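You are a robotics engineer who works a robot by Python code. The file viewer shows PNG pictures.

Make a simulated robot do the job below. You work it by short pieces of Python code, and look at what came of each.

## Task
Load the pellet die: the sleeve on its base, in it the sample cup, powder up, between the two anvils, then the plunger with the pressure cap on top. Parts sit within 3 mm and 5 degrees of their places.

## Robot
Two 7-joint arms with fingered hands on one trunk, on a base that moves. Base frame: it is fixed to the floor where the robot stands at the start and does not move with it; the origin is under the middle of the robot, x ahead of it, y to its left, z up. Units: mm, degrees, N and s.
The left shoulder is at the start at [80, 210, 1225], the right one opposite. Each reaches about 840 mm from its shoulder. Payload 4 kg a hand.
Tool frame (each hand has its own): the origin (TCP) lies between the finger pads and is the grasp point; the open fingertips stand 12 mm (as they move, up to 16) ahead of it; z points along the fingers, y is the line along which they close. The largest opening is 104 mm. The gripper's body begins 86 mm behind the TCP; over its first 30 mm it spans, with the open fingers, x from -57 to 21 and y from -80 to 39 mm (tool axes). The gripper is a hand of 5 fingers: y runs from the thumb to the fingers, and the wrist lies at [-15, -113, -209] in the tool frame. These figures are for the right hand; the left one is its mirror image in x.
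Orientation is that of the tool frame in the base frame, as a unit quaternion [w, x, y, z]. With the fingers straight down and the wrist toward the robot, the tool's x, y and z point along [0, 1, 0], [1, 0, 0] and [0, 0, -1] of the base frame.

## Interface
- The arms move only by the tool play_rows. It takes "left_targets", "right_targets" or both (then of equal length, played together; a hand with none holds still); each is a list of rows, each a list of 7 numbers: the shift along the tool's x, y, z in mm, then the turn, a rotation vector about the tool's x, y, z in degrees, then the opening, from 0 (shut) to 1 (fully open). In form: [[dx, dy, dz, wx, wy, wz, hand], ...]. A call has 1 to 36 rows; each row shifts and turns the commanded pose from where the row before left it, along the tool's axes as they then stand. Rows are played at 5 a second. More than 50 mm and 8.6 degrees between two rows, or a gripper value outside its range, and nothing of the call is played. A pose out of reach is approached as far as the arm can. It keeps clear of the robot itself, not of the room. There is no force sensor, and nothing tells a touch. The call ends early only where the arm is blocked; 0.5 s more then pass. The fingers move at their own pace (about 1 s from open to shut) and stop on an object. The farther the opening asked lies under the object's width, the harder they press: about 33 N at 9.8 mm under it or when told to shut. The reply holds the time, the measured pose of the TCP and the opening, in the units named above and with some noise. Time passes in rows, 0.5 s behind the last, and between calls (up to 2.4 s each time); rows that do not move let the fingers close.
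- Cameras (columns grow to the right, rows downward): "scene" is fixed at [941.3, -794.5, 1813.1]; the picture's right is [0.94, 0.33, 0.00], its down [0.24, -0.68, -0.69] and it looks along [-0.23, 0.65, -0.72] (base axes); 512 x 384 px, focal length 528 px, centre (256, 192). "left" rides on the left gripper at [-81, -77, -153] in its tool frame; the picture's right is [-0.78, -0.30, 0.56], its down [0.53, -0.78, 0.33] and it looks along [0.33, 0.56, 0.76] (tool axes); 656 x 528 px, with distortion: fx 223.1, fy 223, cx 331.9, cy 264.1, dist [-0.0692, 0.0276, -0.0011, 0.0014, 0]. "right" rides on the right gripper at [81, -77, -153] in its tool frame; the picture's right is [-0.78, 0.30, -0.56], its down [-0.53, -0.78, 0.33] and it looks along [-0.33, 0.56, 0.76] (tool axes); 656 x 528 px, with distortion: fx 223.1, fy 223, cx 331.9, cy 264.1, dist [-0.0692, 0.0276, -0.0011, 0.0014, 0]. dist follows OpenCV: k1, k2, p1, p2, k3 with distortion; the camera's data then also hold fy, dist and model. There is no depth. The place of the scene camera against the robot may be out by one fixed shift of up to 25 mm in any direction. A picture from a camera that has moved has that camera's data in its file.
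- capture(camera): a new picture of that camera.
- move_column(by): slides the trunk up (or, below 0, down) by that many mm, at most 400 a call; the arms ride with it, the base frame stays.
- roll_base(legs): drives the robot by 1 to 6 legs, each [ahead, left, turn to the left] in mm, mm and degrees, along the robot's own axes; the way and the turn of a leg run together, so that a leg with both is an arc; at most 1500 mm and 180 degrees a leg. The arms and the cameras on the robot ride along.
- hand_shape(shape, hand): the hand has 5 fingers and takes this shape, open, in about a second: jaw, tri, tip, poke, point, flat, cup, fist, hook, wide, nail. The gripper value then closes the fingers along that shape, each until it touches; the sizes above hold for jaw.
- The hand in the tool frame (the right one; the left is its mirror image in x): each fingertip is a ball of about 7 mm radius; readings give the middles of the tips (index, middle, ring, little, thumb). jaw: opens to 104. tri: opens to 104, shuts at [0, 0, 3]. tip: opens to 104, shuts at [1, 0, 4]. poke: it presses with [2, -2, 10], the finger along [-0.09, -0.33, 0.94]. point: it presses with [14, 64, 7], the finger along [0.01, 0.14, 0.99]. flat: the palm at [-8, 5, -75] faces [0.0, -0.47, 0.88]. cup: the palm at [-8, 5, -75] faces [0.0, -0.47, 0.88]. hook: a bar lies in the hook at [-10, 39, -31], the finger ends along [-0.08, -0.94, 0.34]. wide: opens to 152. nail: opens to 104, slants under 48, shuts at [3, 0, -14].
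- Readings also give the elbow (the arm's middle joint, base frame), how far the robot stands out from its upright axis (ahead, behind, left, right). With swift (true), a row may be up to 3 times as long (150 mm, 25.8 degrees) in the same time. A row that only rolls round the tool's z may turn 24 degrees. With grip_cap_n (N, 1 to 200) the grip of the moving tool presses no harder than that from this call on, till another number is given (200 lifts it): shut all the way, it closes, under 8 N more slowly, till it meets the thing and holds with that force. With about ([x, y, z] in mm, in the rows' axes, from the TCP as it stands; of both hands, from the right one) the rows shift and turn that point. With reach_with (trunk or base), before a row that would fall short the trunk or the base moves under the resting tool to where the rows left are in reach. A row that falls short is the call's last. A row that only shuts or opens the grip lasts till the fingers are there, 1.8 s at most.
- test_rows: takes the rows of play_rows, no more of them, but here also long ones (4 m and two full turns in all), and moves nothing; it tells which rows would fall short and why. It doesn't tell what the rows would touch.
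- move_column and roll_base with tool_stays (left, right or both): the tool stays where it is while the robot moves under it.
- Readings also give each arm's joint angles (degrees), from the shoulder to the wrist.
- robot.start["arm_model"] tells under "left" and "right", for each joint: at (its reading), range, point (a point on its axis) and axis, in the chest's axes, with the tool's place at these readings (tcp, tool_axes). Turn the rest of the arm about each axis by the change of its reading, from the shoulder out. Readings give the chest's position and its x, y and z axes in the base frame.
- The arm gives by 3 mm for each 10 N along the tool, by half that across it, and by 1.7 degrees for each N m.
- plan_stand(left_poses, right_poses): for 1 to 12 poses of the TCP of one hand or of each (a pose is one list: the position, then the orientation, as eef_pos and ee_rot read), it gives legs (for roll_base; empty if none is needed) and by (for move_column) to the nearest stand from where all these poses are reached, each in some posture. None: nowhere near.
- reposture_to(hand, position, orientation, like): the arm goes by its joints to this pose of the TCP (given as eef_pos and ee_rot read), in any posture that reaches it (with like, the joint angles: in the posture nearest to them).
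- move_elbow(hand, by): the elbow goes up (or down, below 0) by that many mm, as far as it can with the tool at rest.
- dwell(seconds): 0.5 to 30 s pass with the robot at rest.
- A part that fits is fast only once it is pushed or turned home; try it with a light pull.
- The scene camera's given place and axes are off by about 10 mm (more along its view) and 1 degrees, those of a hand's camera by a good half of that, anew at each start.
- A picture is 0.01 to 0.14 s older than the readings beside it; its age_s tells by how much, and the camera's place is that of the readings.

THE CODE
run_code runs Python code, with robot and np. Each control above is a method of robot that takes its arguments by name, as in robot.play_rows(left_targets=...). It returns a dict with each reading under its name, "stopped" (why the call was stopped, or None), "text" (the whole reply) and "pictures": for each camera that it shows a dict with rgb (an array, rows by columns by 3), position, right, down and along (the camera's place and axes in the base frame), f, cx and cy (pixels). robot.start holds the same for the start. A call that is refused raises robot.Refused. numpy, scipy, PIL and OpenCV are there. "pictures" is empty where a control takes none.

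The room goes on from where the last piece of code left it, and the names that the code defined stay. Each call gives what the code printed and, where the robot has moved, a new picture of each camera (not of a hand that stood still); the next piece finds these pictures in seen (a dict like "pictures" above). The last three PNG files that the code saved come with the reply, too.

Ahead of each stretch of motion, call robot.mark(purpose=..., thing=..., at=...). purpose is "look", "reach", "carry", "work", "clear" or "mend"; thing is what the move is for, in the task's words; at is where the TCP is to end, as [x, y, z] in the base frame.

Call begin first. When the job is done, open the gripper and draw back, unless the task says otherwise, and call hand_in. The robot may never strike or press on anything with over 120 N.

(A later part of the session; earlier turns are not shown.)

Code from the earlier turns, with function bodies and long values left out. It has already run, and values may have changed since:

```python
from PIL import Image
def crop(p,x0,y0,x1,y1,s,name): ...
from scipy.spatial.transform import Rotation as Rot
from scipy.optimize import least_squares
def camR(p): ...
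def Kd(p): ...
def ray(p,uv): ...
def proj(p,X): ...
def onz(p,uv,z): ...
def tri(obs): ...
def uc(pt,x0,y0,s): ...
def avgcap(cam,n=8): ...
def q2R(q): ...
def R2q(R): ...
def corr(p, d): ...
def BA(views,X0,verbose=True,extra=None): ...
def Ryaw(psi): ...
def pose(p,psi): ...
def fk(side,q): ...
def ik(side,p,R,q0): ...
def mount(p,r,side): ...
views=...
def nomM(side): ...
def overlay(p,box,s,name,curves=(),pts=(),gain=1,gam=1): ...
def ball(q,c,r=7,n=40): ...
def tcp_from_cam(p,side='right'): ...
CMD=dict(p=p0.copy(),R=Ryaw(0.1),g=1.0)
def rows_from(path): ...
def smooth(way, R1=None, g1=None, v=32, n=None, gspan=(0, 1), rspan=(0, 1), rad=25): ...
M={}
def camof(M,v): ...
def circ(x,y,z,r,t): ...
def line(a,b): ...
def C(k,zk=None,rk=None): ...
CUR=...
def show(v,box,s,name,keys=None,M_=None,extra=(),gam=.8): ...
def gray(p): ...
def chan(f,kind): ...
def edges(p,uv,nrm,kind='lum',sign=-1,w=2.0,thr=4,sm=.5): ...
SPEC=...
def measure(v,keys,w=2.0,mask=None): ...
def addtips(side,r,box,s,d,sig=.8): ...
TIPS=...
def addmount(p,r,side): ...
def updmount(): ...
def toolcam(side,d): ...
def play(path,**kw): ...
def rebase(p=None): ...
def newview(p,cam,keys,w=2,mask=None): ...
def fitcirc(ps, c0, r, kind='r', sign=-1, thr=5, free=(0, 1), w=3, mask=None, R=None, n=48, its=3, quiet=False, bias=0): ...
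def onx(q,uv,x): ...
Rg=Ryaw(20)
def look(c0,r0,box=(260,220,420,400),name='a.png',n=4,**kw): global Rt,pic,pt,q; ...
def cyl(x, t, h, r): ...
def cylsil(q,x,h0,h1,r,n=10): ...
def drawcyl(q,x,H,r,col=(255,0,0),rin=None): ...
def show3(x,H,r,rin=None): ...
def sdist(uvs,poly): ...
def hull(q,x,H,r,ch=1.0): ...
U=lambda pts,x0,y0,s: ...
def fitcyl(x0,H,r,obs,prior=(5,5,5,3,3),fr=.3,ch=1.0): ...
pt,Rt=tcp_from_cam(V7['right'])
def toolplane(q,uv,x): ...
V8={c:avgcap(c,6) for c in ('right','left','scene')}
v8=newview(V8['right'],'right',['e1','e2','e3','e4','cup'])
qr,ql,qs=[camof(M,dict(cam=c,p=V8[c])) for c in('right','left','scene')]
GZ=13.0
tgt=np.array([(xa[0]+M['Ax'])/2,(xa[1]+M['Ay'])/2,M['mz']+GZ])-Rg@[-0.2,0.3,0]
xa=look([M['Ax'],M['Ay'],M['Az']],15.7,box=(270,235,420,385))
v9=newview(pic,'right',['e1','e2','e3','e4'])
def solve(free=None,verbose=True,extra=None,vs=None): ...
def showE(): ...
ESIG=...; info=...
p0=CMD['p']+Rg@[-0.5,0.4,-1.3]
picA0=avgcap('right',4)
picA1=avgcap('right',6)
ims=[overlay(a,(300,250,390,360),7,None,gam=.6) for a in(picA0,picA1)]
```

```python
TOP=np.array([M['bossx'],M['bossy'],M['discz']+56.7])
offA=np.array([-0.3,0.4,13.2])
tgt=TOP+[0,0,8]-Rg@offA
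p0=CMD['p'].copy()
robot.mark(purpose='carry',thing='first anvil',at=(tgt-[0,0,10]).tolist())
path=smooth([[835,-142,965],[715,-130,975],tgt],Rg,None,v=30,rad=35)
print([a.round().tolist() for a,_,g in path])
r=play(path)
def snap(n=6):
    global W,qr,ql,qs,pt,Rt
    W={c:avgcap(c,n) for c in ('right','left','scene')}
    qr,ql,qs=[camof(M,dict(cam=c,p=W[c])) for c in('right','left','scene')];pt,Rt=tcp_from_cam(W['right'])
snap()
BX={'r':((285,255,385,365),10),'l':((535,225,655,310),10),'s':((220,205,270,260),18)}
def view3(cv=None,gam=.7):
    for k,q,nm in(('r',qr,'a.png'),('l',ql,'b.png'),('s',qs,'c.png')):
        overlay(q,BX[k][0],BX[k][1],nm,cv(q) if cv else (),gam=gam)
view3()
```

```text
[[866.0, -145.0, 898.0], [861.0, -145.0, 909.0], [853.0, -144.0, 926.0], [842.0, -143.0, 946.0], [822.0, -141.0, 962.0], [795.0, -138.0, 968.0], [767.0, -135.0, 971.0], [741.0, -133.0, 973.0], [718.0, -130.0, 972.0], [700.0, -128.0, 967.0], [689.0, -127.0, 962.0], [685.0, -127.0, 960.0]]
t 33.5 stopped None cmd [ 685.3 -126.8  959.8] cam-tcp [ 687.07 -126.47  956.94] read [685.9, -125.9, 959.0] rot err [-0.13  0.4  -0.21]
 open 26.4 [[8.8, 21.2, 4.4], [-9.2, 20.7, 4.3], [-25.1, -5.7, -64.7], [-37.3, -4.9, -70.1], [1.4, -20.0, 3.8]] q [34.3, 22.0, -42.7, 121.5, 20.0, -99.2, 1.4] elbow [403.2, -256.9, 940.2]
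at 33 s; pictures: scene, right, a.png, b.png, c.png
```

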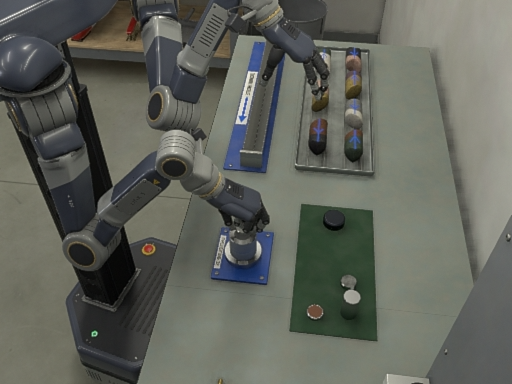

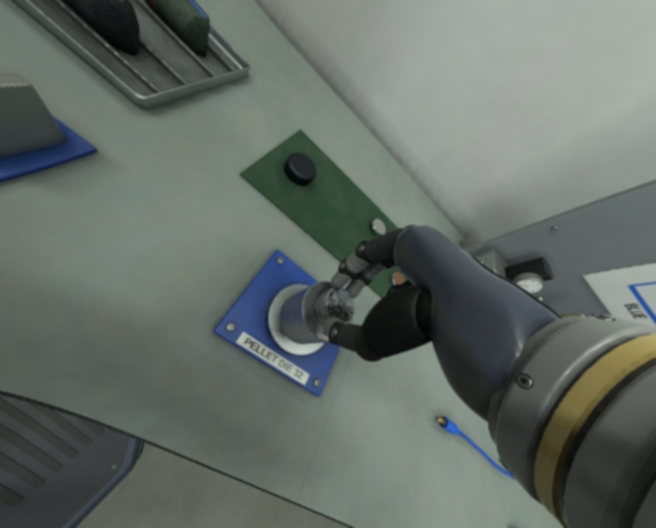

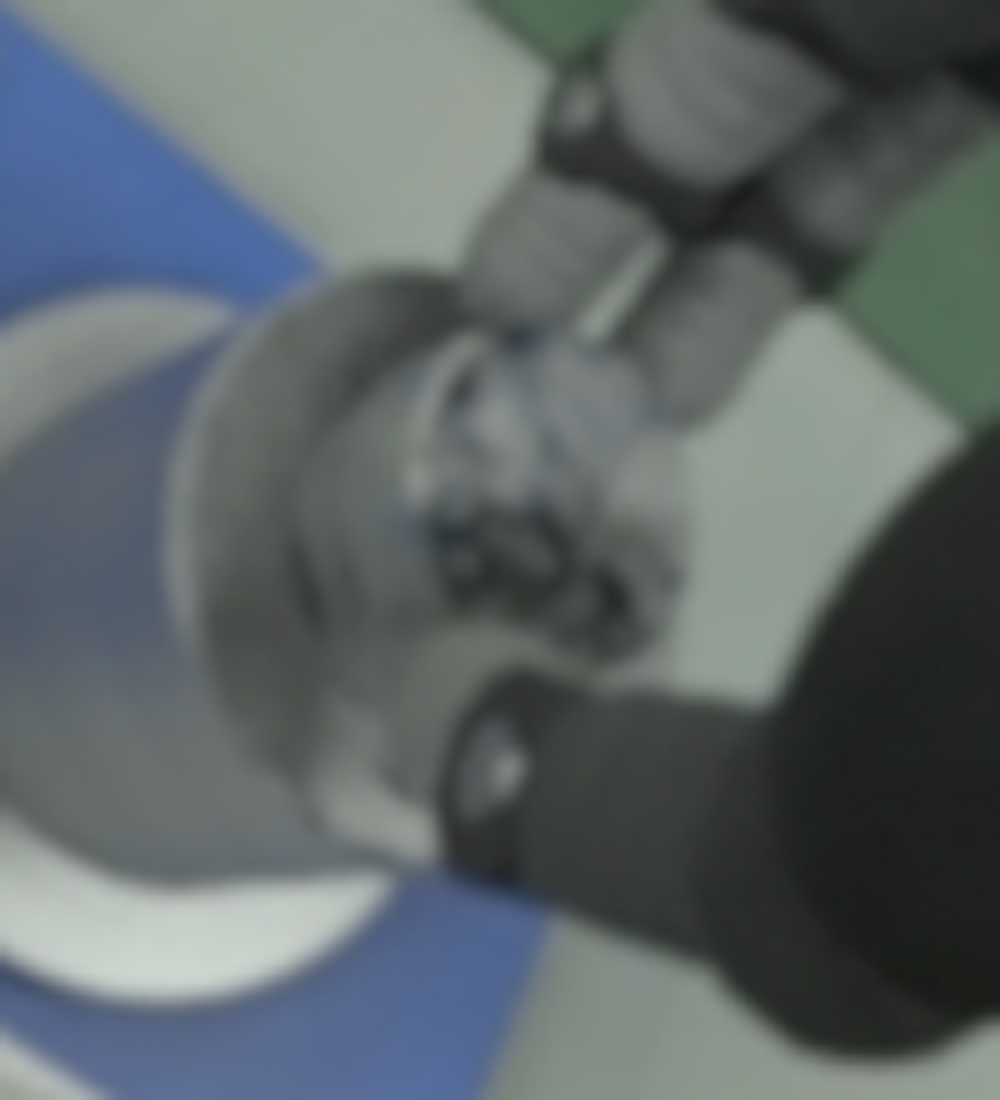

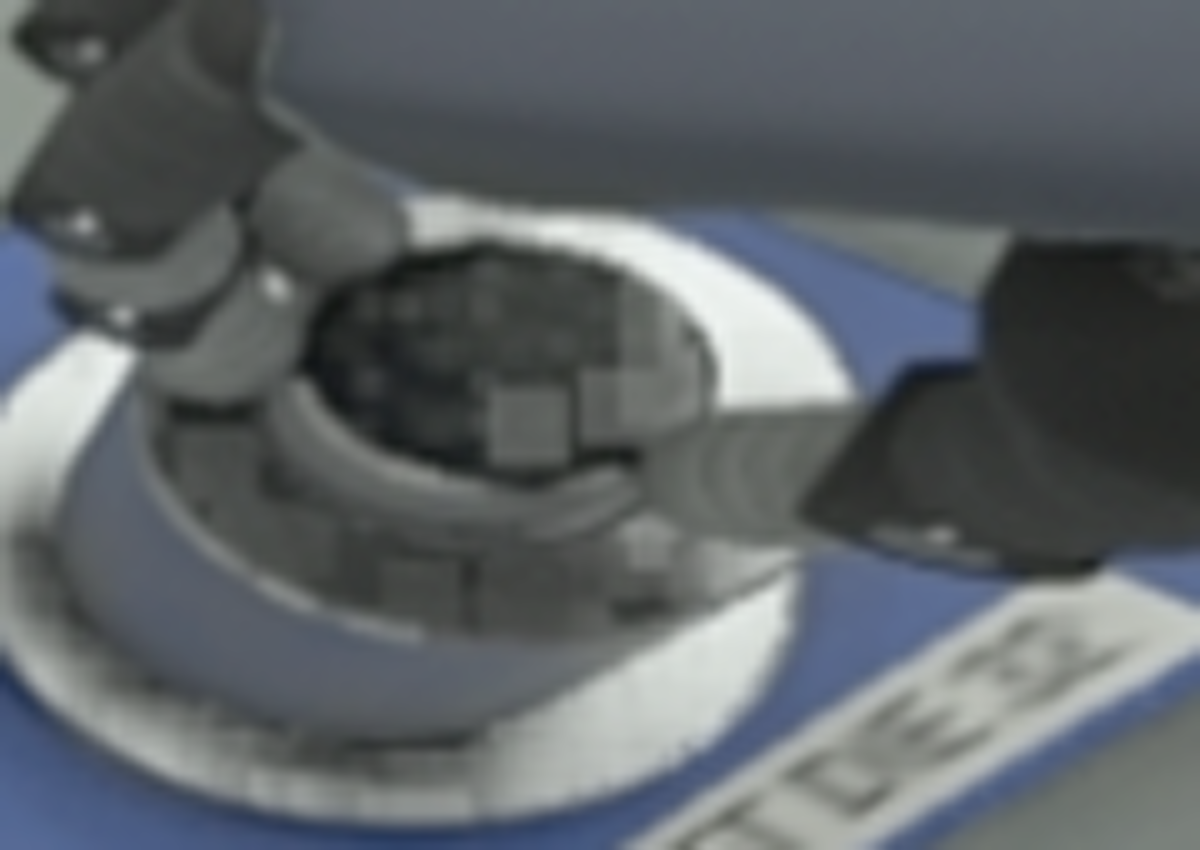

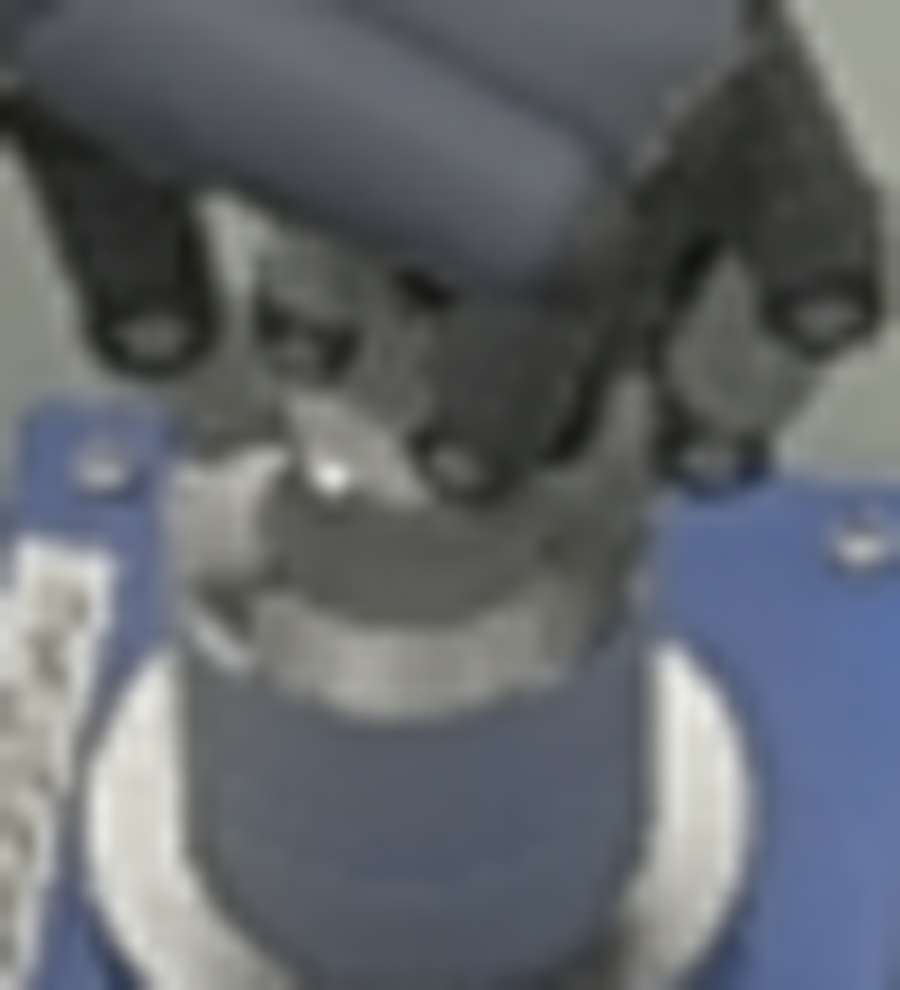

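```python
_chan=chan
def chan(f,kind):
    if kind=='blue': return f[...,2]-f[...,0]
    return _chan(f,kind)
M['pa']=np.degrees(np.arctan2(M['s_ppy']-M['s_pmy'],M['s_ppx']-M['s_pmx']));M['pcx']=M['bossx'];M['pcy']=M['bossy'];M['phx']=58.;M['phy']=68.;M['pz1']=M['sz']-2;M['pz0']=M['mz']-2
M['pcx']=np.mean([M[k+'x'] for k in['s_pp','s_pm','s_mm','s_mp']]);M['pcy']=np.mean([M[k+'y'] for k in['s_pp','s_pm','s_mm','s_mp']])
def pedge(i,top):
    def f(m,t):
        a=np.radians(m['pa']);ex=np.array([np.cos(a),np.sin(a),0])*m['phx'];ey=np.array([-np.sin(a),np.cos(a),0])*m['phy']
        c=np.array([m['pcx'],m['pcy'],m['pz1'] if top else m['pz0']]);K=[c+ex+ey,c-ex+ey,c-ex-ey,c+ex-ey,c+ex+ey]
        return np.outer(1-t,K[i])+np.outer(t,K[i+1])
    return f
for i in range(4):
    for top in(0,1): CUR['ep%d%d'%(i,top)]=pedge(i,top);SPEC['ep%d%d'%(i,top)]=('blue',-1,6)
M['topx'],M['topy'],M['topz'],M['topr'],M['tbr'],M['tbz']=M['bossx'],M['bossy'],M['discz']+56.7,28.3,17.,M['discz']+56.5
CUR['top']=C('top');CUR['tb']=C('top','tb','tb');SPEC['top']=('r',-1,10);SPEC['tb']=('r',1,10)
def measure(v,keys,w=2.0,mask=None):
    q=camof(M,v);v['ed']=v.get('ed',{})
    for k in keys:
        kind,sign,thr=SPEC[k]
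        if k[:2]=='ep': t=np.linspace(.06,.94,16);cen=np.array([M['pcx'],M['pcy'],CUR[k](M,t)[0,2]])
        elif k[0]=='e':
            t=np.linspace(.03,.97,30);cen=np.array([np.mean([M[a+'x'] for a in('m_pp','m_mm')]),np.mean([M[a+'y'] for a in('m_pp','m_mm')]),M['mz']])
        else:
            t=np.linspace(0,2*np.pi,32,endpoint=False);cen=CUR[k](M,t).mean(0)
        Xs=CUR[k](M,t);uv=proj(q,Xs);tg=proj(q,CUR[k](M,t+1e-3))-uv;n=np.c_[tg[:,1],-tg[:,0]];n/=np.linalg.norm(n,axis=1)[:,None]
        inw=proj(q,Xs+.02*(cen-Xs))-uv;n*=-np.sign((n*inw).sum(1))[:,None]
        e=edges(v['p'],uv,n,kind,sign,w,thr)
        dz=(Xs-q['position']);zc=dz@q['along']/np.linalg.norm(dz,axis=1)
        e=[a for a in e if zc[a[0]]>.45]
        if mask is not None: e=[a for a in e if mask(a[1])]
        if len(e)>=4:
            gm=np.percentile([a[3] for a in e],70);e=[a for a in e if a[3]>.5*gm]
            v['ed'][k]=(t[[a[0] for a in e]],np.array([a[1] for a in e]),np.array([a[2] for a in e]))
        else: v['ed'].pop(k,None)
def pkeys(v):
    q=camof(M,v);out=[]
    for i in range(4):
        a=CUR['ep%d1'%i](M,np.array([.5]))[0];n=a-[M['pcx'],M['pcy'],a[2]]
        out.append('ep%d%d'%(i,0 if (q['position']-a)@n>0 else 1))
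    return out
v8l=newview(V8['left'],'left',['e1','e4','top','tb']);measure(v8l,['disc'],mask=lambda a:a[1]>283 or a[0]<545)
v8s=newview(V8['scene'],'scene',[]);measure(v8s,['top'],mask=lambda a:a[1]>240)
ESIG=[.8]*3+[.1]*3
for w in(4,2):
    for v in views: measure(v,pkeys(v),w=w)
    info=solve(free=['pa','pcx','pcy','phx','phy','pz0','pz1'],verbose=False)
info=solve();showE()
print({k:a for k,a in info.items() if k[0]!='tip' and (k[1][:2] in('ep','to','tb'))})
```

```text
cost 247.2
mz 860.41(1.50), sz 869.71(1.50), bossx 686.26(0.96), bossy -127.18(0.68), bossz 888.92(1.64), bossr 15.50(1.00), capx 847.38(1.33), capy 32.33(0.80), capz 880.50(1.85), capr 23.00(1.00), slvx 900.86(1.27), slvy -52.64(0.63), slvz 917.11(1.42), slvr 28.78(0.15), Ax 867.67(1.23), Ay -145.89(0.71), Az 873.04(1.48), Ar 15.87(0.11), Bx 919.25(1.34), By -120.91(0.72), Bz 873.03(1.48), Br 15.82(0.13), cupx 873.10(1.27), cupy -213.27(0.81), cupz 872.59(1.49), cupr 14.21(0.11), plgx 935.12(1.40), plgy -187.61(0.84), plgz 920.80(1.45), plgr 15.50(0.22), borer 16.29(0.13), borez 916.64(1.41), discr 39.72(0.11), discz 881.27(1.47), scene0 16.65(3.07), scene1 0.40(2.11), scene2 26.07(2.62), scene3 -0.26(0.09), scene4 -0.30(0.15), scene5 -0.55(0.11), right0 -6.31(0.54), right1 -1.47(0.54), right2 -8.66(1.39), right3 -0.37(0.09), right4 -0.37(0.07), right5 -0.30(0.11), left0 -0.37(0.62), left1 0.91(0.70), left2 9.87(1.28), left3 -0.18(0.11), left4 0.17(0.10), left5 1.04(0.11), bscene -0.10(0.04), bright -0.18(0.05), bleft -0.10(0.04), pa 13.11(0.13), pcx 685.95(0.97), pcy -127.18(0.68), phx 59.95(0.16), phy 69.61(0.18), pz1 866.45(1.50), pz0 864.22(1.52), topx 686.76(0.96), topy -127.53(0.73), topz 937.82(1.52), topr 28.06(0.17), tbr 17.56(0.19), tbz 938.02(1.77)
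v1 right [0.21 0.38 2.26] [-0.13  0.19 -0.03]
v2 left [0.21 0.29 0.59] [-0.05 -0.02  0.01]
v3 right [0.41 0.59 0.32] [-0.05 -0.04 -0.04]
v4 left [-0.54 -0.53 -0.54] [0.02 0.04 0.03]
v5 right [ 0.1  -0.35  0.51] [ 0.11 -0.09  0.01]
v6 right [-0.12 -0.67 -0.57] [ 0.14  0.   -0.08]
v7 right [-0.24 -0.18 -0.29] [-0.01  0.05 -0.05]
v8 right [-0.23  0.33  1.73] [0.03 0.07 0.01]
v9 left [ 0.35 -0.01 -0.53] [ 0.01 -0.03 -0.08]
v10 right [-0.07 -0.51 -1.64] [-0.06 -0.01  0.06]
v11 right [-0.03  0.7  -1.76] [-0.02 -0.05  0.09]
v12 left [-0.37  0.3   0.16] [0.03 0.05 0.03]
{(0, 'ep01'): (16, 0.04, 0.13), (0, 'ep11'): (14, -0.29, 0.41), (0, 'ep20'): (16, 0.04, 0.06), (0, 'ep30'): (16, -0.01, 0.04), (1, 'ep01'): (16, 0.19, 0.08), (1, 'ep10'): (16, -0.03, 0.33), (1, 'ep21'): (16, 0.12, 0.07), (1, 'ep31'): (16, -0.19, 0.26), (2, 'ep00'): (16, 0.11, 0.06), (2, 'ep10'): (16, -0.01, 0.27), (2, 'ep21'): (16, 0.04, 0.11), (2, 'ep31'): (16, -0.11, 0.16), (3, 'ep01'): (14, 0.04, 0.09), (3, 'ep11'): (15, 0.04, 0.27), (3, 'ep20'): (16, -0.05, 0.06), (3, 'ep31'): (16, 0.04, 0.05), (4, 'ep00'): (16, -0.08, 0.06), (4, 'ep11'): (12, -0.08, 0.09), (4, 'ep21'): (13, -0.09, 0.08), (4, 'ep31'): (16, -0.02, 0.04), (5, 'ep00'): (4, -0.1, 0.03), (5, 'ep30'): (16, 0.11, 0.06), (7, 'ep00'): (5, -0.2, 0.11), (7, 'ep30'): (16, 0.11, 0.1), (8, 'ep00'): (16, 0.05, 0.08), (8, 'ep10'): (16, 0.2, 0.21), (8, 'ep21'): (5, -0.24, 0.09), (8, 'ep31'): (8, 0.14, 0.09), (9, 'ep00'): (16, -0.07, 0.07), (9, 'ep11'): (11, -0.01, 0.1), (9, 'ep31'): (9, 0.0, 0.07), (10, 'ep21'): (5, 0.17, 0.02), (10, 'ep30'): (16, -0.05, 0.12), (11, 'ep21'): (4, 0.02, 0.03), (11, 'ep30'): (16, -0.1, 0.11), (12, 'top'): (24, 0.01, 0.15), (12, 'tb'): (21, -0.0, 0.12), (12, 'ep00'): (16, -0.07, 0.07), (12, 'ep11'): (12, 0.01, 0.13), (12, 'ep21'):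 (13, -0.02, 0.1), (12, 'ep31'): (16, 0.01, 0.03), (13, 'top'): (8, -0.0, 0.05), (13, 'ep11'): (4, -0.04, 0.41), (13, 'ep20'): (16, -0.03, 0.09), (13, 'ep30'): (13, 0.07, 0.22)}
at 33 s; pictures: none, as the robot has not moved
```

```python
def local(cam,keys,masks={},p=None,quiet=False):
    v=dict(cam=cam,p=p or W[cam],obs={},id='tmp')
    ks=['tmpe%d'%j for j in range(6)]
    for k in ks: M[k]=0.
    sg=np.array([1.]*3+[.12]*3) if cam!='scene' else np.array([.01]*3+[.02,.02,.001])
    for w in(3,1.5):
        for k in keys:
            for kk in (pkeys(v) if k=='plate' else [k]): measure(v,[kk],w,masks.get(k))
        def f(d):
            m=dict(M);m.update(zip(ks,d));q=camof(m,v)
            return np.r_[np.concatenate([(((proj(q,CUR[k](m,t))-uv)*n).sum(1)+m['b'+cam]*SPEC[k][1])/.35 for k,(t,uv,n) in v['ed'].items()]),d/sg]
        s=least_squares(f,np.array([M[k] for k in ks]),lambda d:np.array([(f(d+e)-f(d))/1e-3 for e in np.eye(6)*1e-3]).T,loss='soft_l1')
        M.update(zip(ks,s.x))
    q=camof(M,v);A=camR(v['p']).T
    if not quiet: print(cam,'dpos',(A@s.x[:3]).round(2),'drot',(A@s.x[3:]).round(2),'rms',s.fun.std().round(2),{k:len(a[0]) for k,a in v['ed'].items()})
    for k in ks: M.pop(k)
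    return q
def tcp_true(q):
    tc=toolcam('right',np.array([M['right%d'%j] for j in range(6)]))
    R=camR(q).T@camR(tc);return q['position']-R@tc['position'],R
def locall():
    global qr,ql,qs,pt,Rt
    qr=local('right',['plate','disc','e1','e3','e4'],{'disc':lambda a:a[0]<303 or a[1]>347,'e1':lambda a:a[0]<330,'e3':lambda a:a[1]<215})
    ql=local('left',['plate','disc','e1','e4'],{'disc':lambda a:a[1]>290 or a[0]<538,'e1':lambda a:a[0]<520})
    qs=local('scene',['plate','disc','e1','e2','e3','e4'],{'disc':lambda a:a[1]>250})
    pt,Rt=tcp_true(qr);print('true tcp',pt.round(2),'cmd',CMD['p'].round(2),'rot',Rot.from_matrix(Rt@CMD['R'].T).as_rotvec(degrees=True).round(2))
locall()
TOP=np.array([M['topx'],M['topy'],M['topz']])
t=np.linspace(0,2*np.pi,60,endpoint=False)
def diecv(q): return [(proj(q,circ(*TOP,M['topr'],t)),(0,255,255)),(proj(q,circ(*TOP,M['tbr'],t)),(255,255,0))]
xA=np.r_[pt+Rt@offA,0,0]
view3(lambda q:diecv(q)+drawcyl(q,xA,12.6,15.8));print(xA,TOP)
```

```text
right dpos [-0.33  0.48  2.06] drot [ 0.01  0.04 -0.04] rms 0.45 {'ep00': 16, 'ep10': 16, 'ep21': 9, 'ep31': 8, 'disc': 20, 'e1': 15, 'e3': 20, 'e4': 30}
left dpos [-0.33  0.31  0.11] drot [0.03 0.05 0.05] rms 0.4 {'ep00': 16, 'ep11': 12, 'ep21': 4, 'ep31': 11, 'disc': 18, 'e1': 20, 'e4': 30}
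scene dpos [-0. -0.  0.] drot [-0.  0.  0.] rms 0.51 {'ep01': 6, 'ep11': 5, 'ep20': 16, 'ep30': 16, 'disc': 10, 'e1': 30, 'e2': 30, 'e3': 30, 'e4': 30}
true tcp [ 686.6  -126.03  958.91] cmd [ 685.29 -126.82  959.77] rot [-0.12  0.45 -0.25]
[ 686.97954691 -126.2097011   945.70656123    0.            0.        ] [ 686.76483562 -127.52635715  937.82268691]
at 33 s; pictures: a.png, b.png, c.png
```

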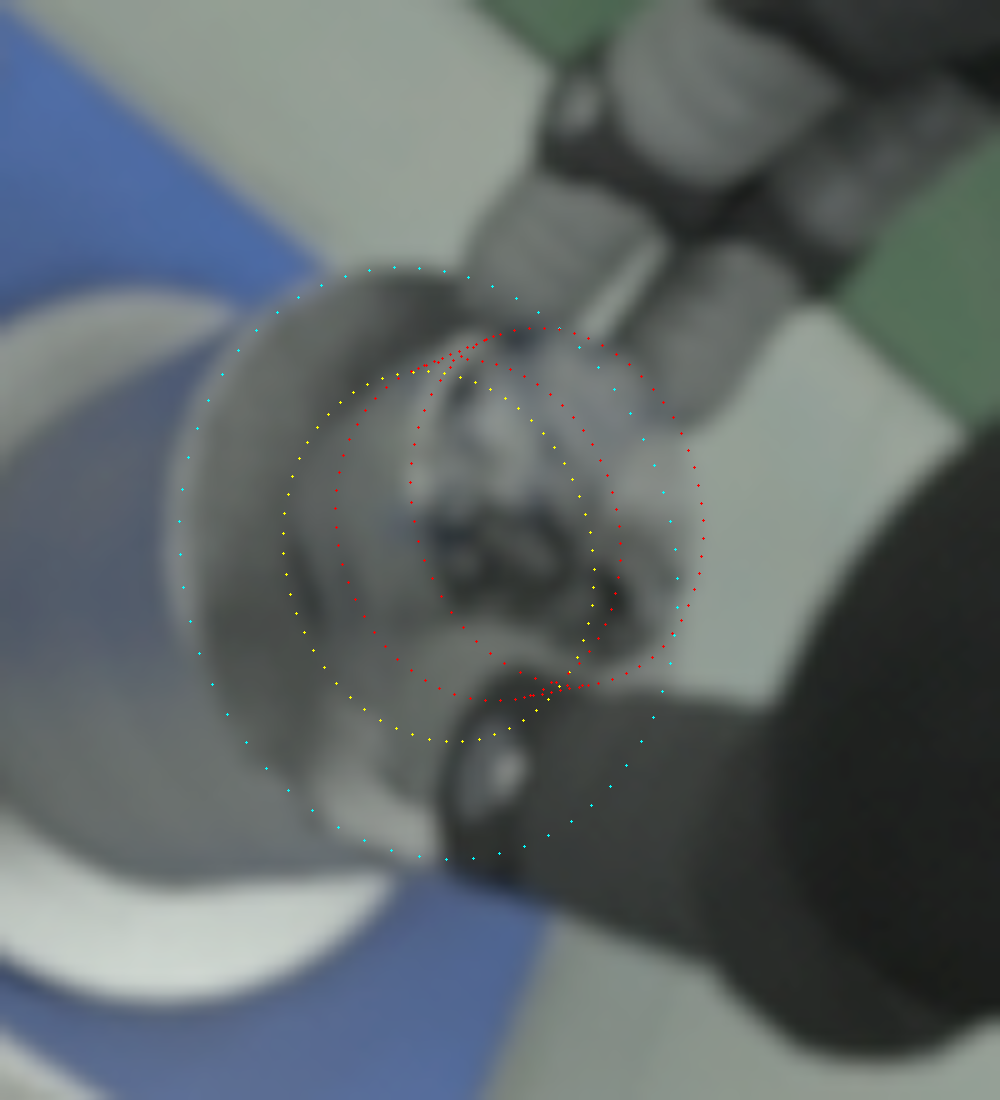

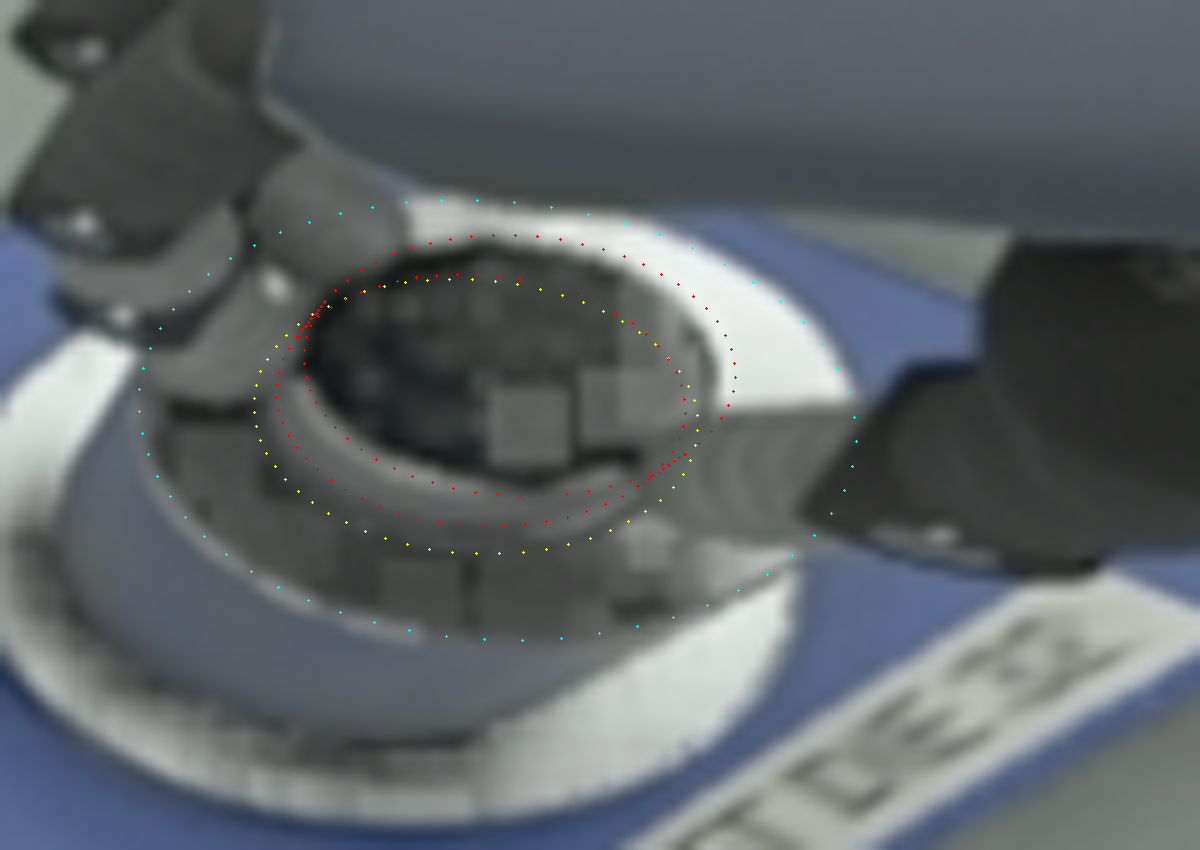

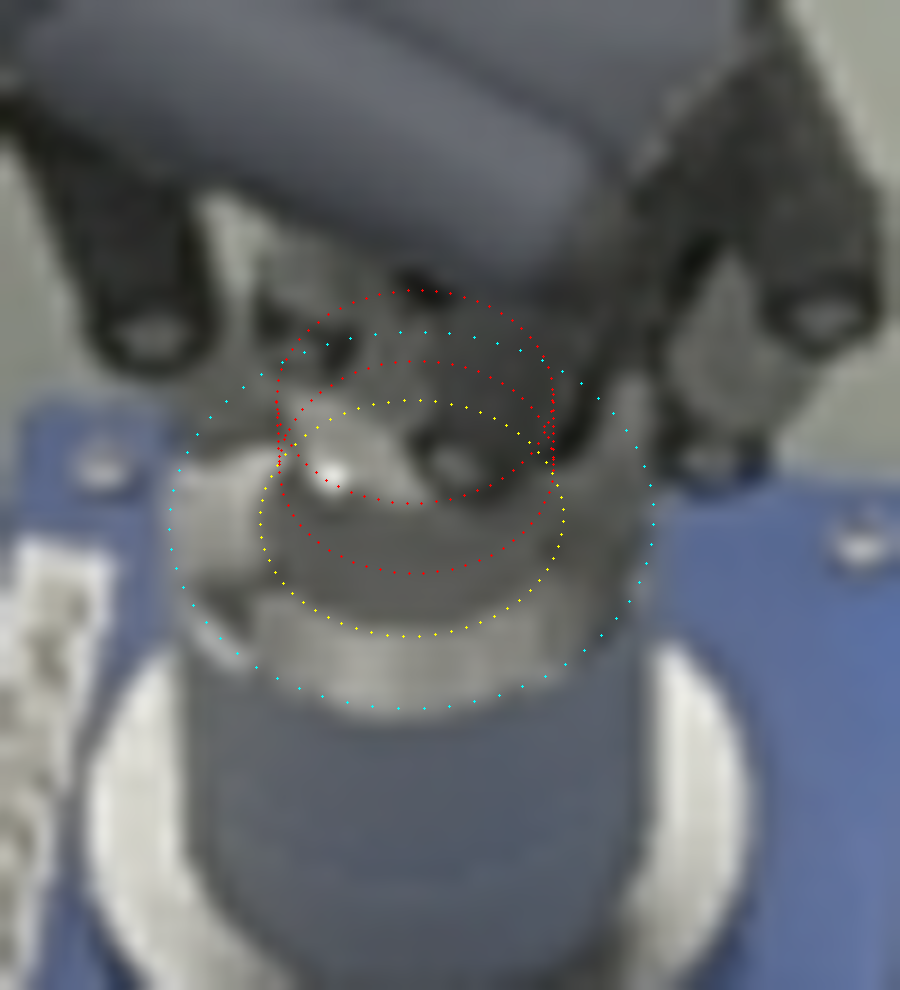

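```python
def held(pic):
    # the right camera at the present true pose, with an earlier picture (the held part rides with it)
    q=dict(qr);q['rgb']=pic['rgb'];q['f32']=pic['f32'];return q
def fitring(x0,H,obs,prior=(3,3,3,5,5)):
    # obs: (camera, uv points, radius, height above the foot, sigma)
    t=np.linspace(0,2*np.pi,120)
    def f(d):
        y=x0+d
        return np.r_[np.concatenate([(sdist(uv,proj(q,cyl(y,t,h,r))) if h is not None else sdist(uv,hull(q,y,H,r,.8)))/sg for q,uv,r,h,sg in obs]),d/prior]
    J=lambda d:np.array([(f(d+e)-f(d-e))/.1 for e in np.eye(5)*.05]).T
    s=least_squares(f,np.zeros(5),J,loss='soft_l1');sd=np.sqrt(np.diag(np.linalg.pinv(s.jac.T@s.jac)));y=x0+s.x
    print('fit',y.round(2),'sd',sd.round(2),'rms',s.fun.std().round(2),'| tool',(Rt.T@(y[:3]-pt)).round(2),'| off bore',(y[:3]-TOP).round(2));return y
qh=held(picA1)
def ringpts(q,x,h,r,kind='r',sign=-1,thr=6,w=2.5,sel=None):
    t=np.linspace(0,2*np.pi,48,endpoint=False);uv=proj(q,cyl(x,t,h,r));tg=proj(q,cyl(x,t+1e-3,h,r))-uv;nn=np.c_[tg[:,1],-tg[:,0]];nn/=np.linalg.norm(nn,axis=1)[:,None]
    nn*=np.sign((nn*(uv-uv.mean(0))).sum(1))[:,None]
    e=edges(q,uv,nn,kind,sign,w,thr);return np.array([a[1] for a in e if sel is None or sel(a[1])])
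e1=ringpts(qh,xA,12,15.8,sel=lambda a:a[1]<316 and not(a[1]<292 and a[0]<341));e2=ringpts(ql,xA,12,15.8,sign=1,thr=20,sel=lambda a:a[1]<265 and a[0]>576)
e3=U([(308,350),(335,415),(400,455),(480,478),(540,482)],535,225,10)
xf=fitring(xA,12.6,[(qh,e1,15.8,11.9,.6),(ql,e2,15.7,12.1,.4),(ql,e3,14.9,12.6,.6),(qr,U([(692,470),(693,530),(685,600)],285,255,10),15.7,12.1,.5)])
overlay(qh,BX['r'][0],10,'a.png',drawcyl(qh,xf,12.6,15.8),[(a,(0,255,0)) for a in e1],gam=.6)
overlay(ql,BX['l'][0],10,'b.png',drawcyl(ql,xf,12.6,15.8),[(a,(0,255,0)) for a in e2],gam=.6);
```

```text
fit [ 6.8755e+02 -1.2552e+02  9.4571e+02  1.9000e-01 -8.1000e-01] sd [0.28 0.28 0.44 1.27 1.15] rms 0.64 | tool [ 0.16  1.17 13.19] | off bore [0.78 2.01 7.89]
at 33 s; pictures: a.png, b.png
```

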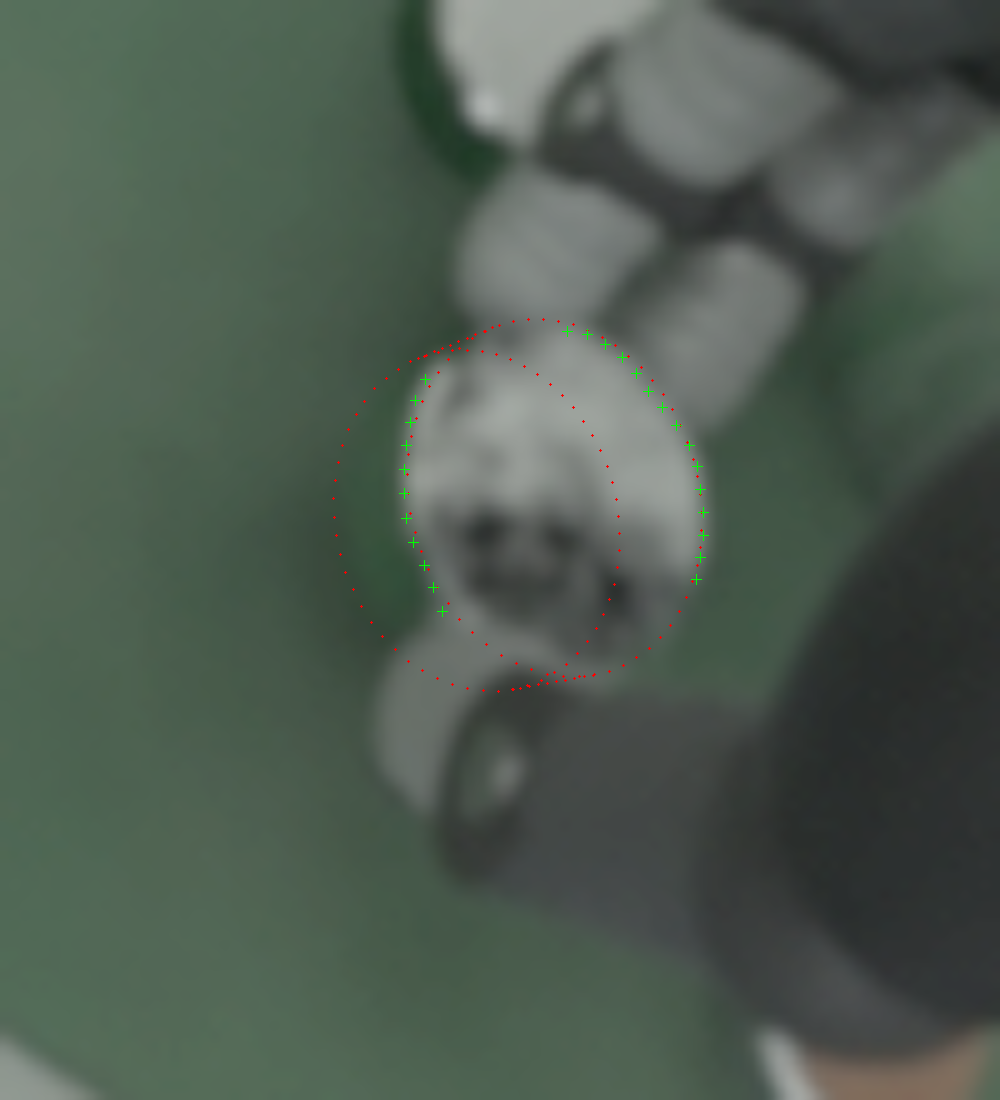

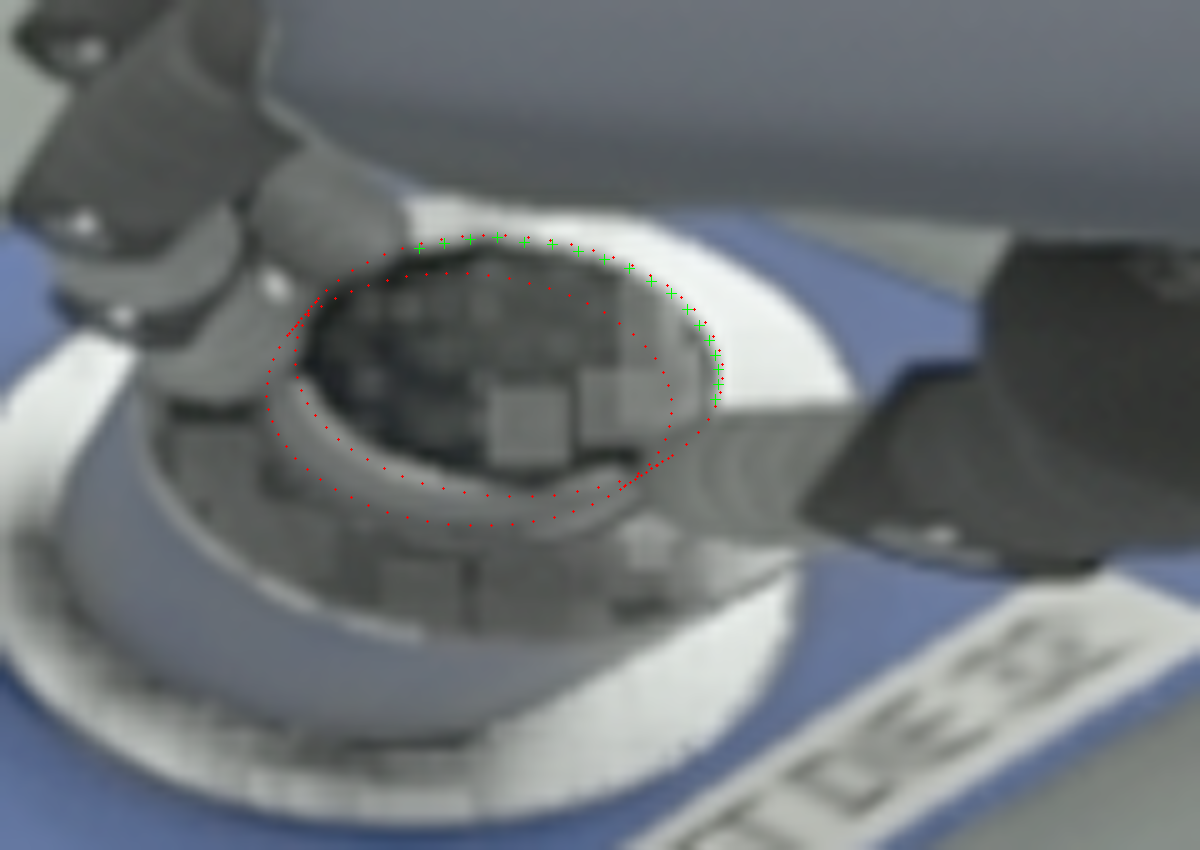

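```python
offA=Rt.T@(xf[:3]-pt)
d=TOP-xf[:3];p0=CMD['p'].copy()
path=[(p0+[d[0]*a,d[1]*a,(d[2]-2.2)*b],Rg,0.19) for a,b in((.6,.2),(1,.45),(1,.7),(1,.9),(1,1))]
r=play(path)
snap();locall()
xA=np.r_[pt+Rt@offA,0,0];print(xA[:3]-TOP)
view3(lambda q:diecv(q)+drawcyl(q,xA,12.6,15.8)[1:2])
```

```text
t 34.8 stopped None cmd [ 684.5 -128.8  949.7] cam-tcp [ 683.54 -130.24  949.18] read [683.9, -128.8, 950.9] rot err [-0.13  0.33 -0.25]
 open 27.6 [[8.8, 21.2, 4.4], [-8.5, 20.3, 4.0], [-25.1, -5.7, -64.7], [-37.3, -4.9, -70.1], [0.0, -19.8, 1.5]] q [35.7, 19.2, -43.0, 121.7, 19.0, -97.8, -0.8] elbow [389.5, -249.8, 938.6]
right dpos [-0.14  1.07  1.05] drot [0.06 0.16 0.01] rms 0.45 {'ep00': 16, 'ep10': 16, 'ep21': 8, 'ep31': 8, 'disc': 17, 'e1': 14, 'e3': 21, 'e4': 30}
left dpos [-0.23  0.31  0.03] drot [0.03 0.06 0.04] rms 0.35 {'ep00': 16, 'ep11': 12, 'ep31': 12, 'disc': 18, 'e1': 20, 'e4': 30}
scene dpos [-0. -0.  0.] drot [0. 0. 0.] rms 0.5 {'ep01': 4, 'ep11': 5, 'ep20': 16, 'ep30': 16, 'disc': 10, 'e1': 30, 'e2': 30, 'e3': 30, 'e4': 30}
true tcp [ 682.99 -128.98  949.86] cmd [ 684.51 -128.84  949.69] rot [-0.07  0.49 -0.24]
[-2.84236896 -0.92287455 -1.16932277]
at 35 s; pictures: scene, right, a.png, b.png, c.png
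```

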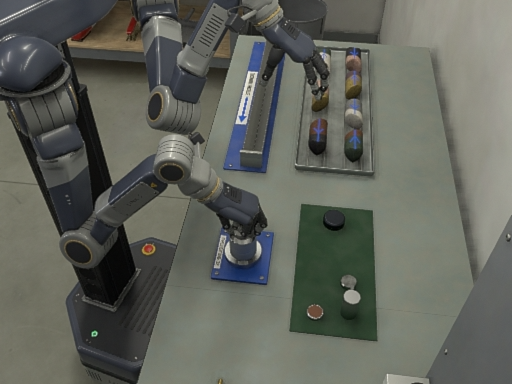

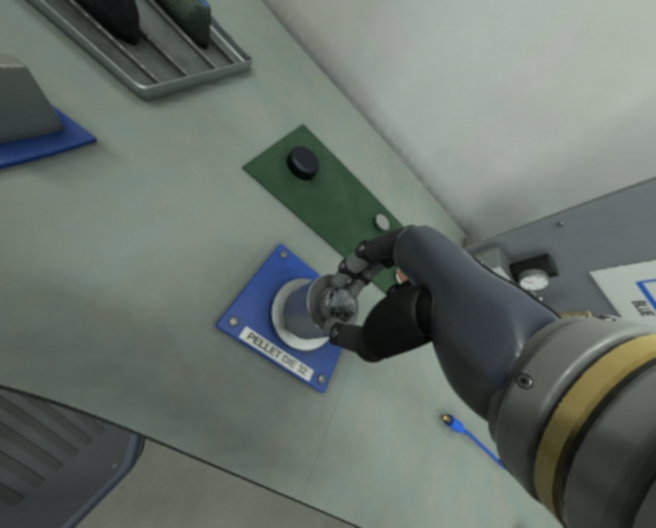

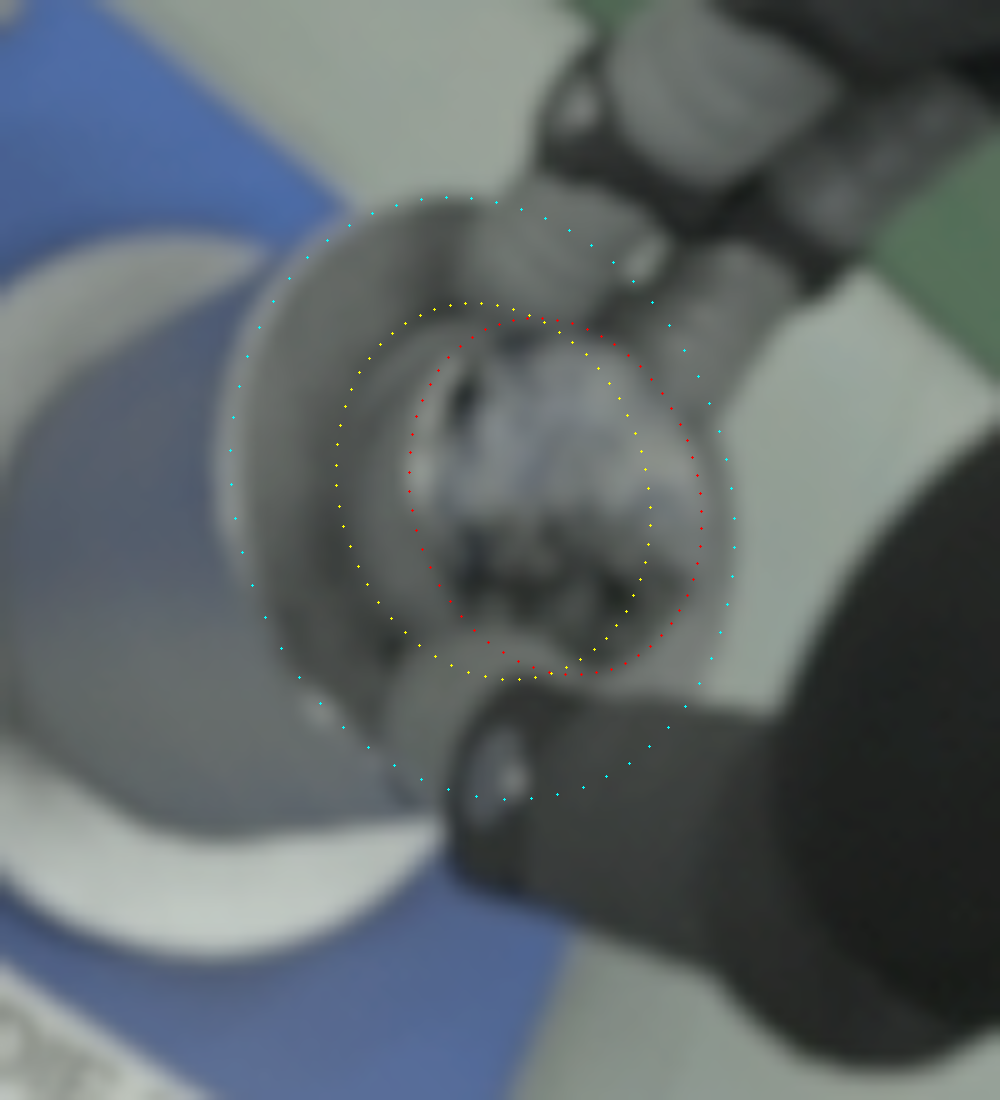

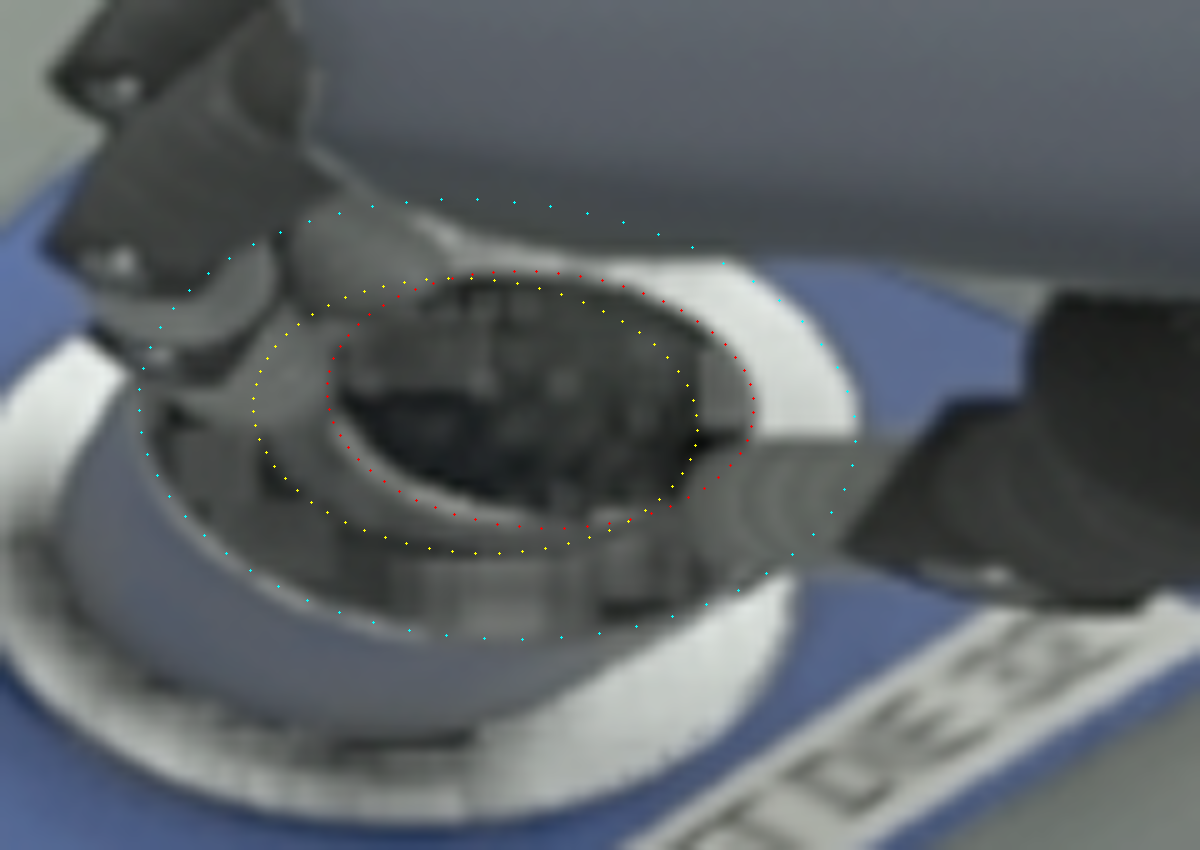

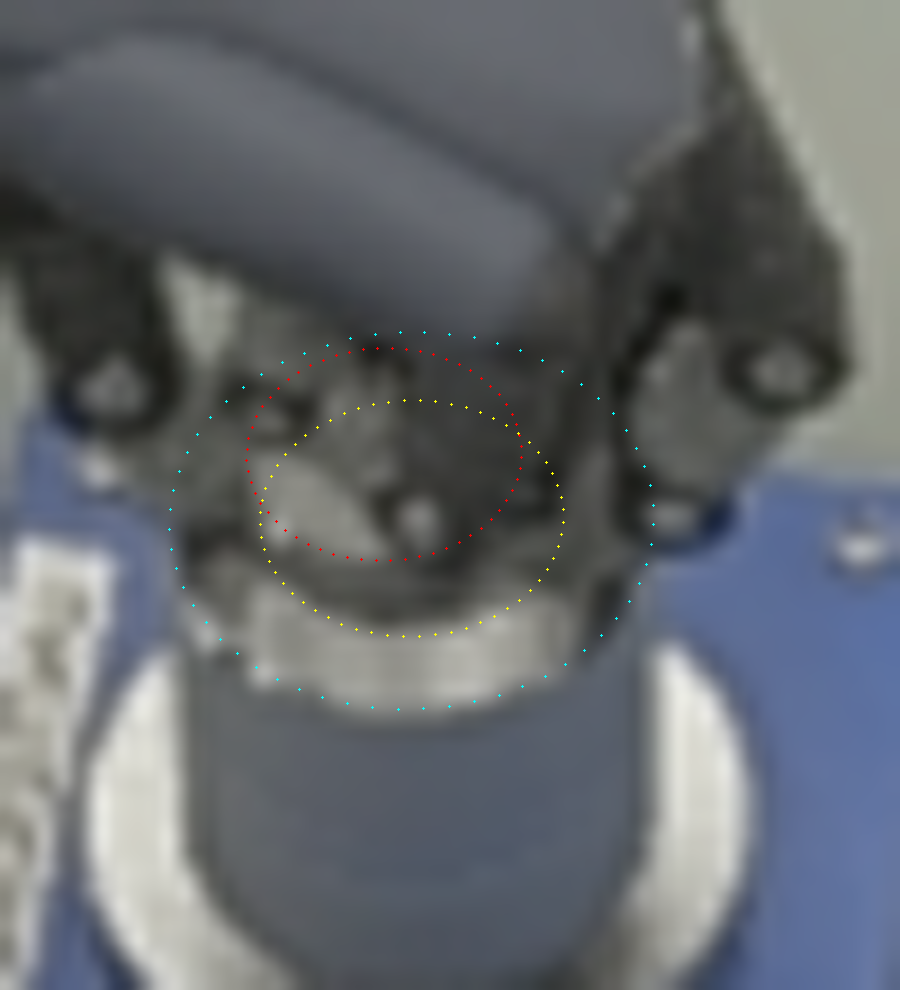

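```python
p0=CMD['p'].copy()
path=[(p0+np.array(d),Rg,0.19) for d in([1.0,.3,.4],[2.0,.7,.2],[2.3,.8,-.3],[2.3,.8,-.5],[2.3,.8,-.5])]
r=play(path)
snap();locall()
xA=np.r_[pt+Rt@offA,0,0];print(xA[:3]-TOP)
view3(lambda q:diecv(q)+drawcyl(q,xA,12.6,15.8)[1:2])
```

```text
t 35.8 stopped None cmd [ 686.8 -128.   949.2] cam-tcp [ 685.58 -129.31  950.17] read [686.2, -128.5, 950.2] rot err [ 0.    0.31 -0.27]
 open 27.5 [[8.8, 21.2, 4.4], [-8.5, 20.3, 4.0], [-25.1, -5.7, -64.7], [-37.3, -4.9, -70.1], [0.0, -19.8, 1.5]] q [35.3, 19.7, -42.9, 121.1, 19.1, -97.5, -0.5] elbow [396.3, -252.5, 940.0]
right dpos [ 0.53  1.25 -0.17] drot [-0.04  0.17  0.05] rms 0.44 {'ep00': 16, 'ep10': 16, 'ep21': 8, 'ep31': 8, 'disc': 18, 'e1': 14, 'e3': 21, 'e4': 30}
left dpos [-0.13  0.3   0.05] drot [0.04 0.08 0.05] rms 0.32 {'ep00': 16, 'ep11': 12, 'ep31': 11, 'disc': 17, 'e1': 20, 'e4': 30}
scene dpos [-0. -0.  0.] drot [-0.  0.  0.] rms 0.47 {'ep01': 3, 'ep11': 5, 'ep20': 16, 'ep30': 16, 'disc': 10, 'e1': 30, 'e2': 30, 'e3': 30, 'e4': 30}
true tcp [ 685.69 -128.08  949.73] cmd [ 686.81 -128.04  949.19] rot [-0.04  0.48 -0.22]
[-0.14006264 -0.01774664 -1.29775677]
at 36 s; pictures: scene, a.png, b.png, c.png
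```

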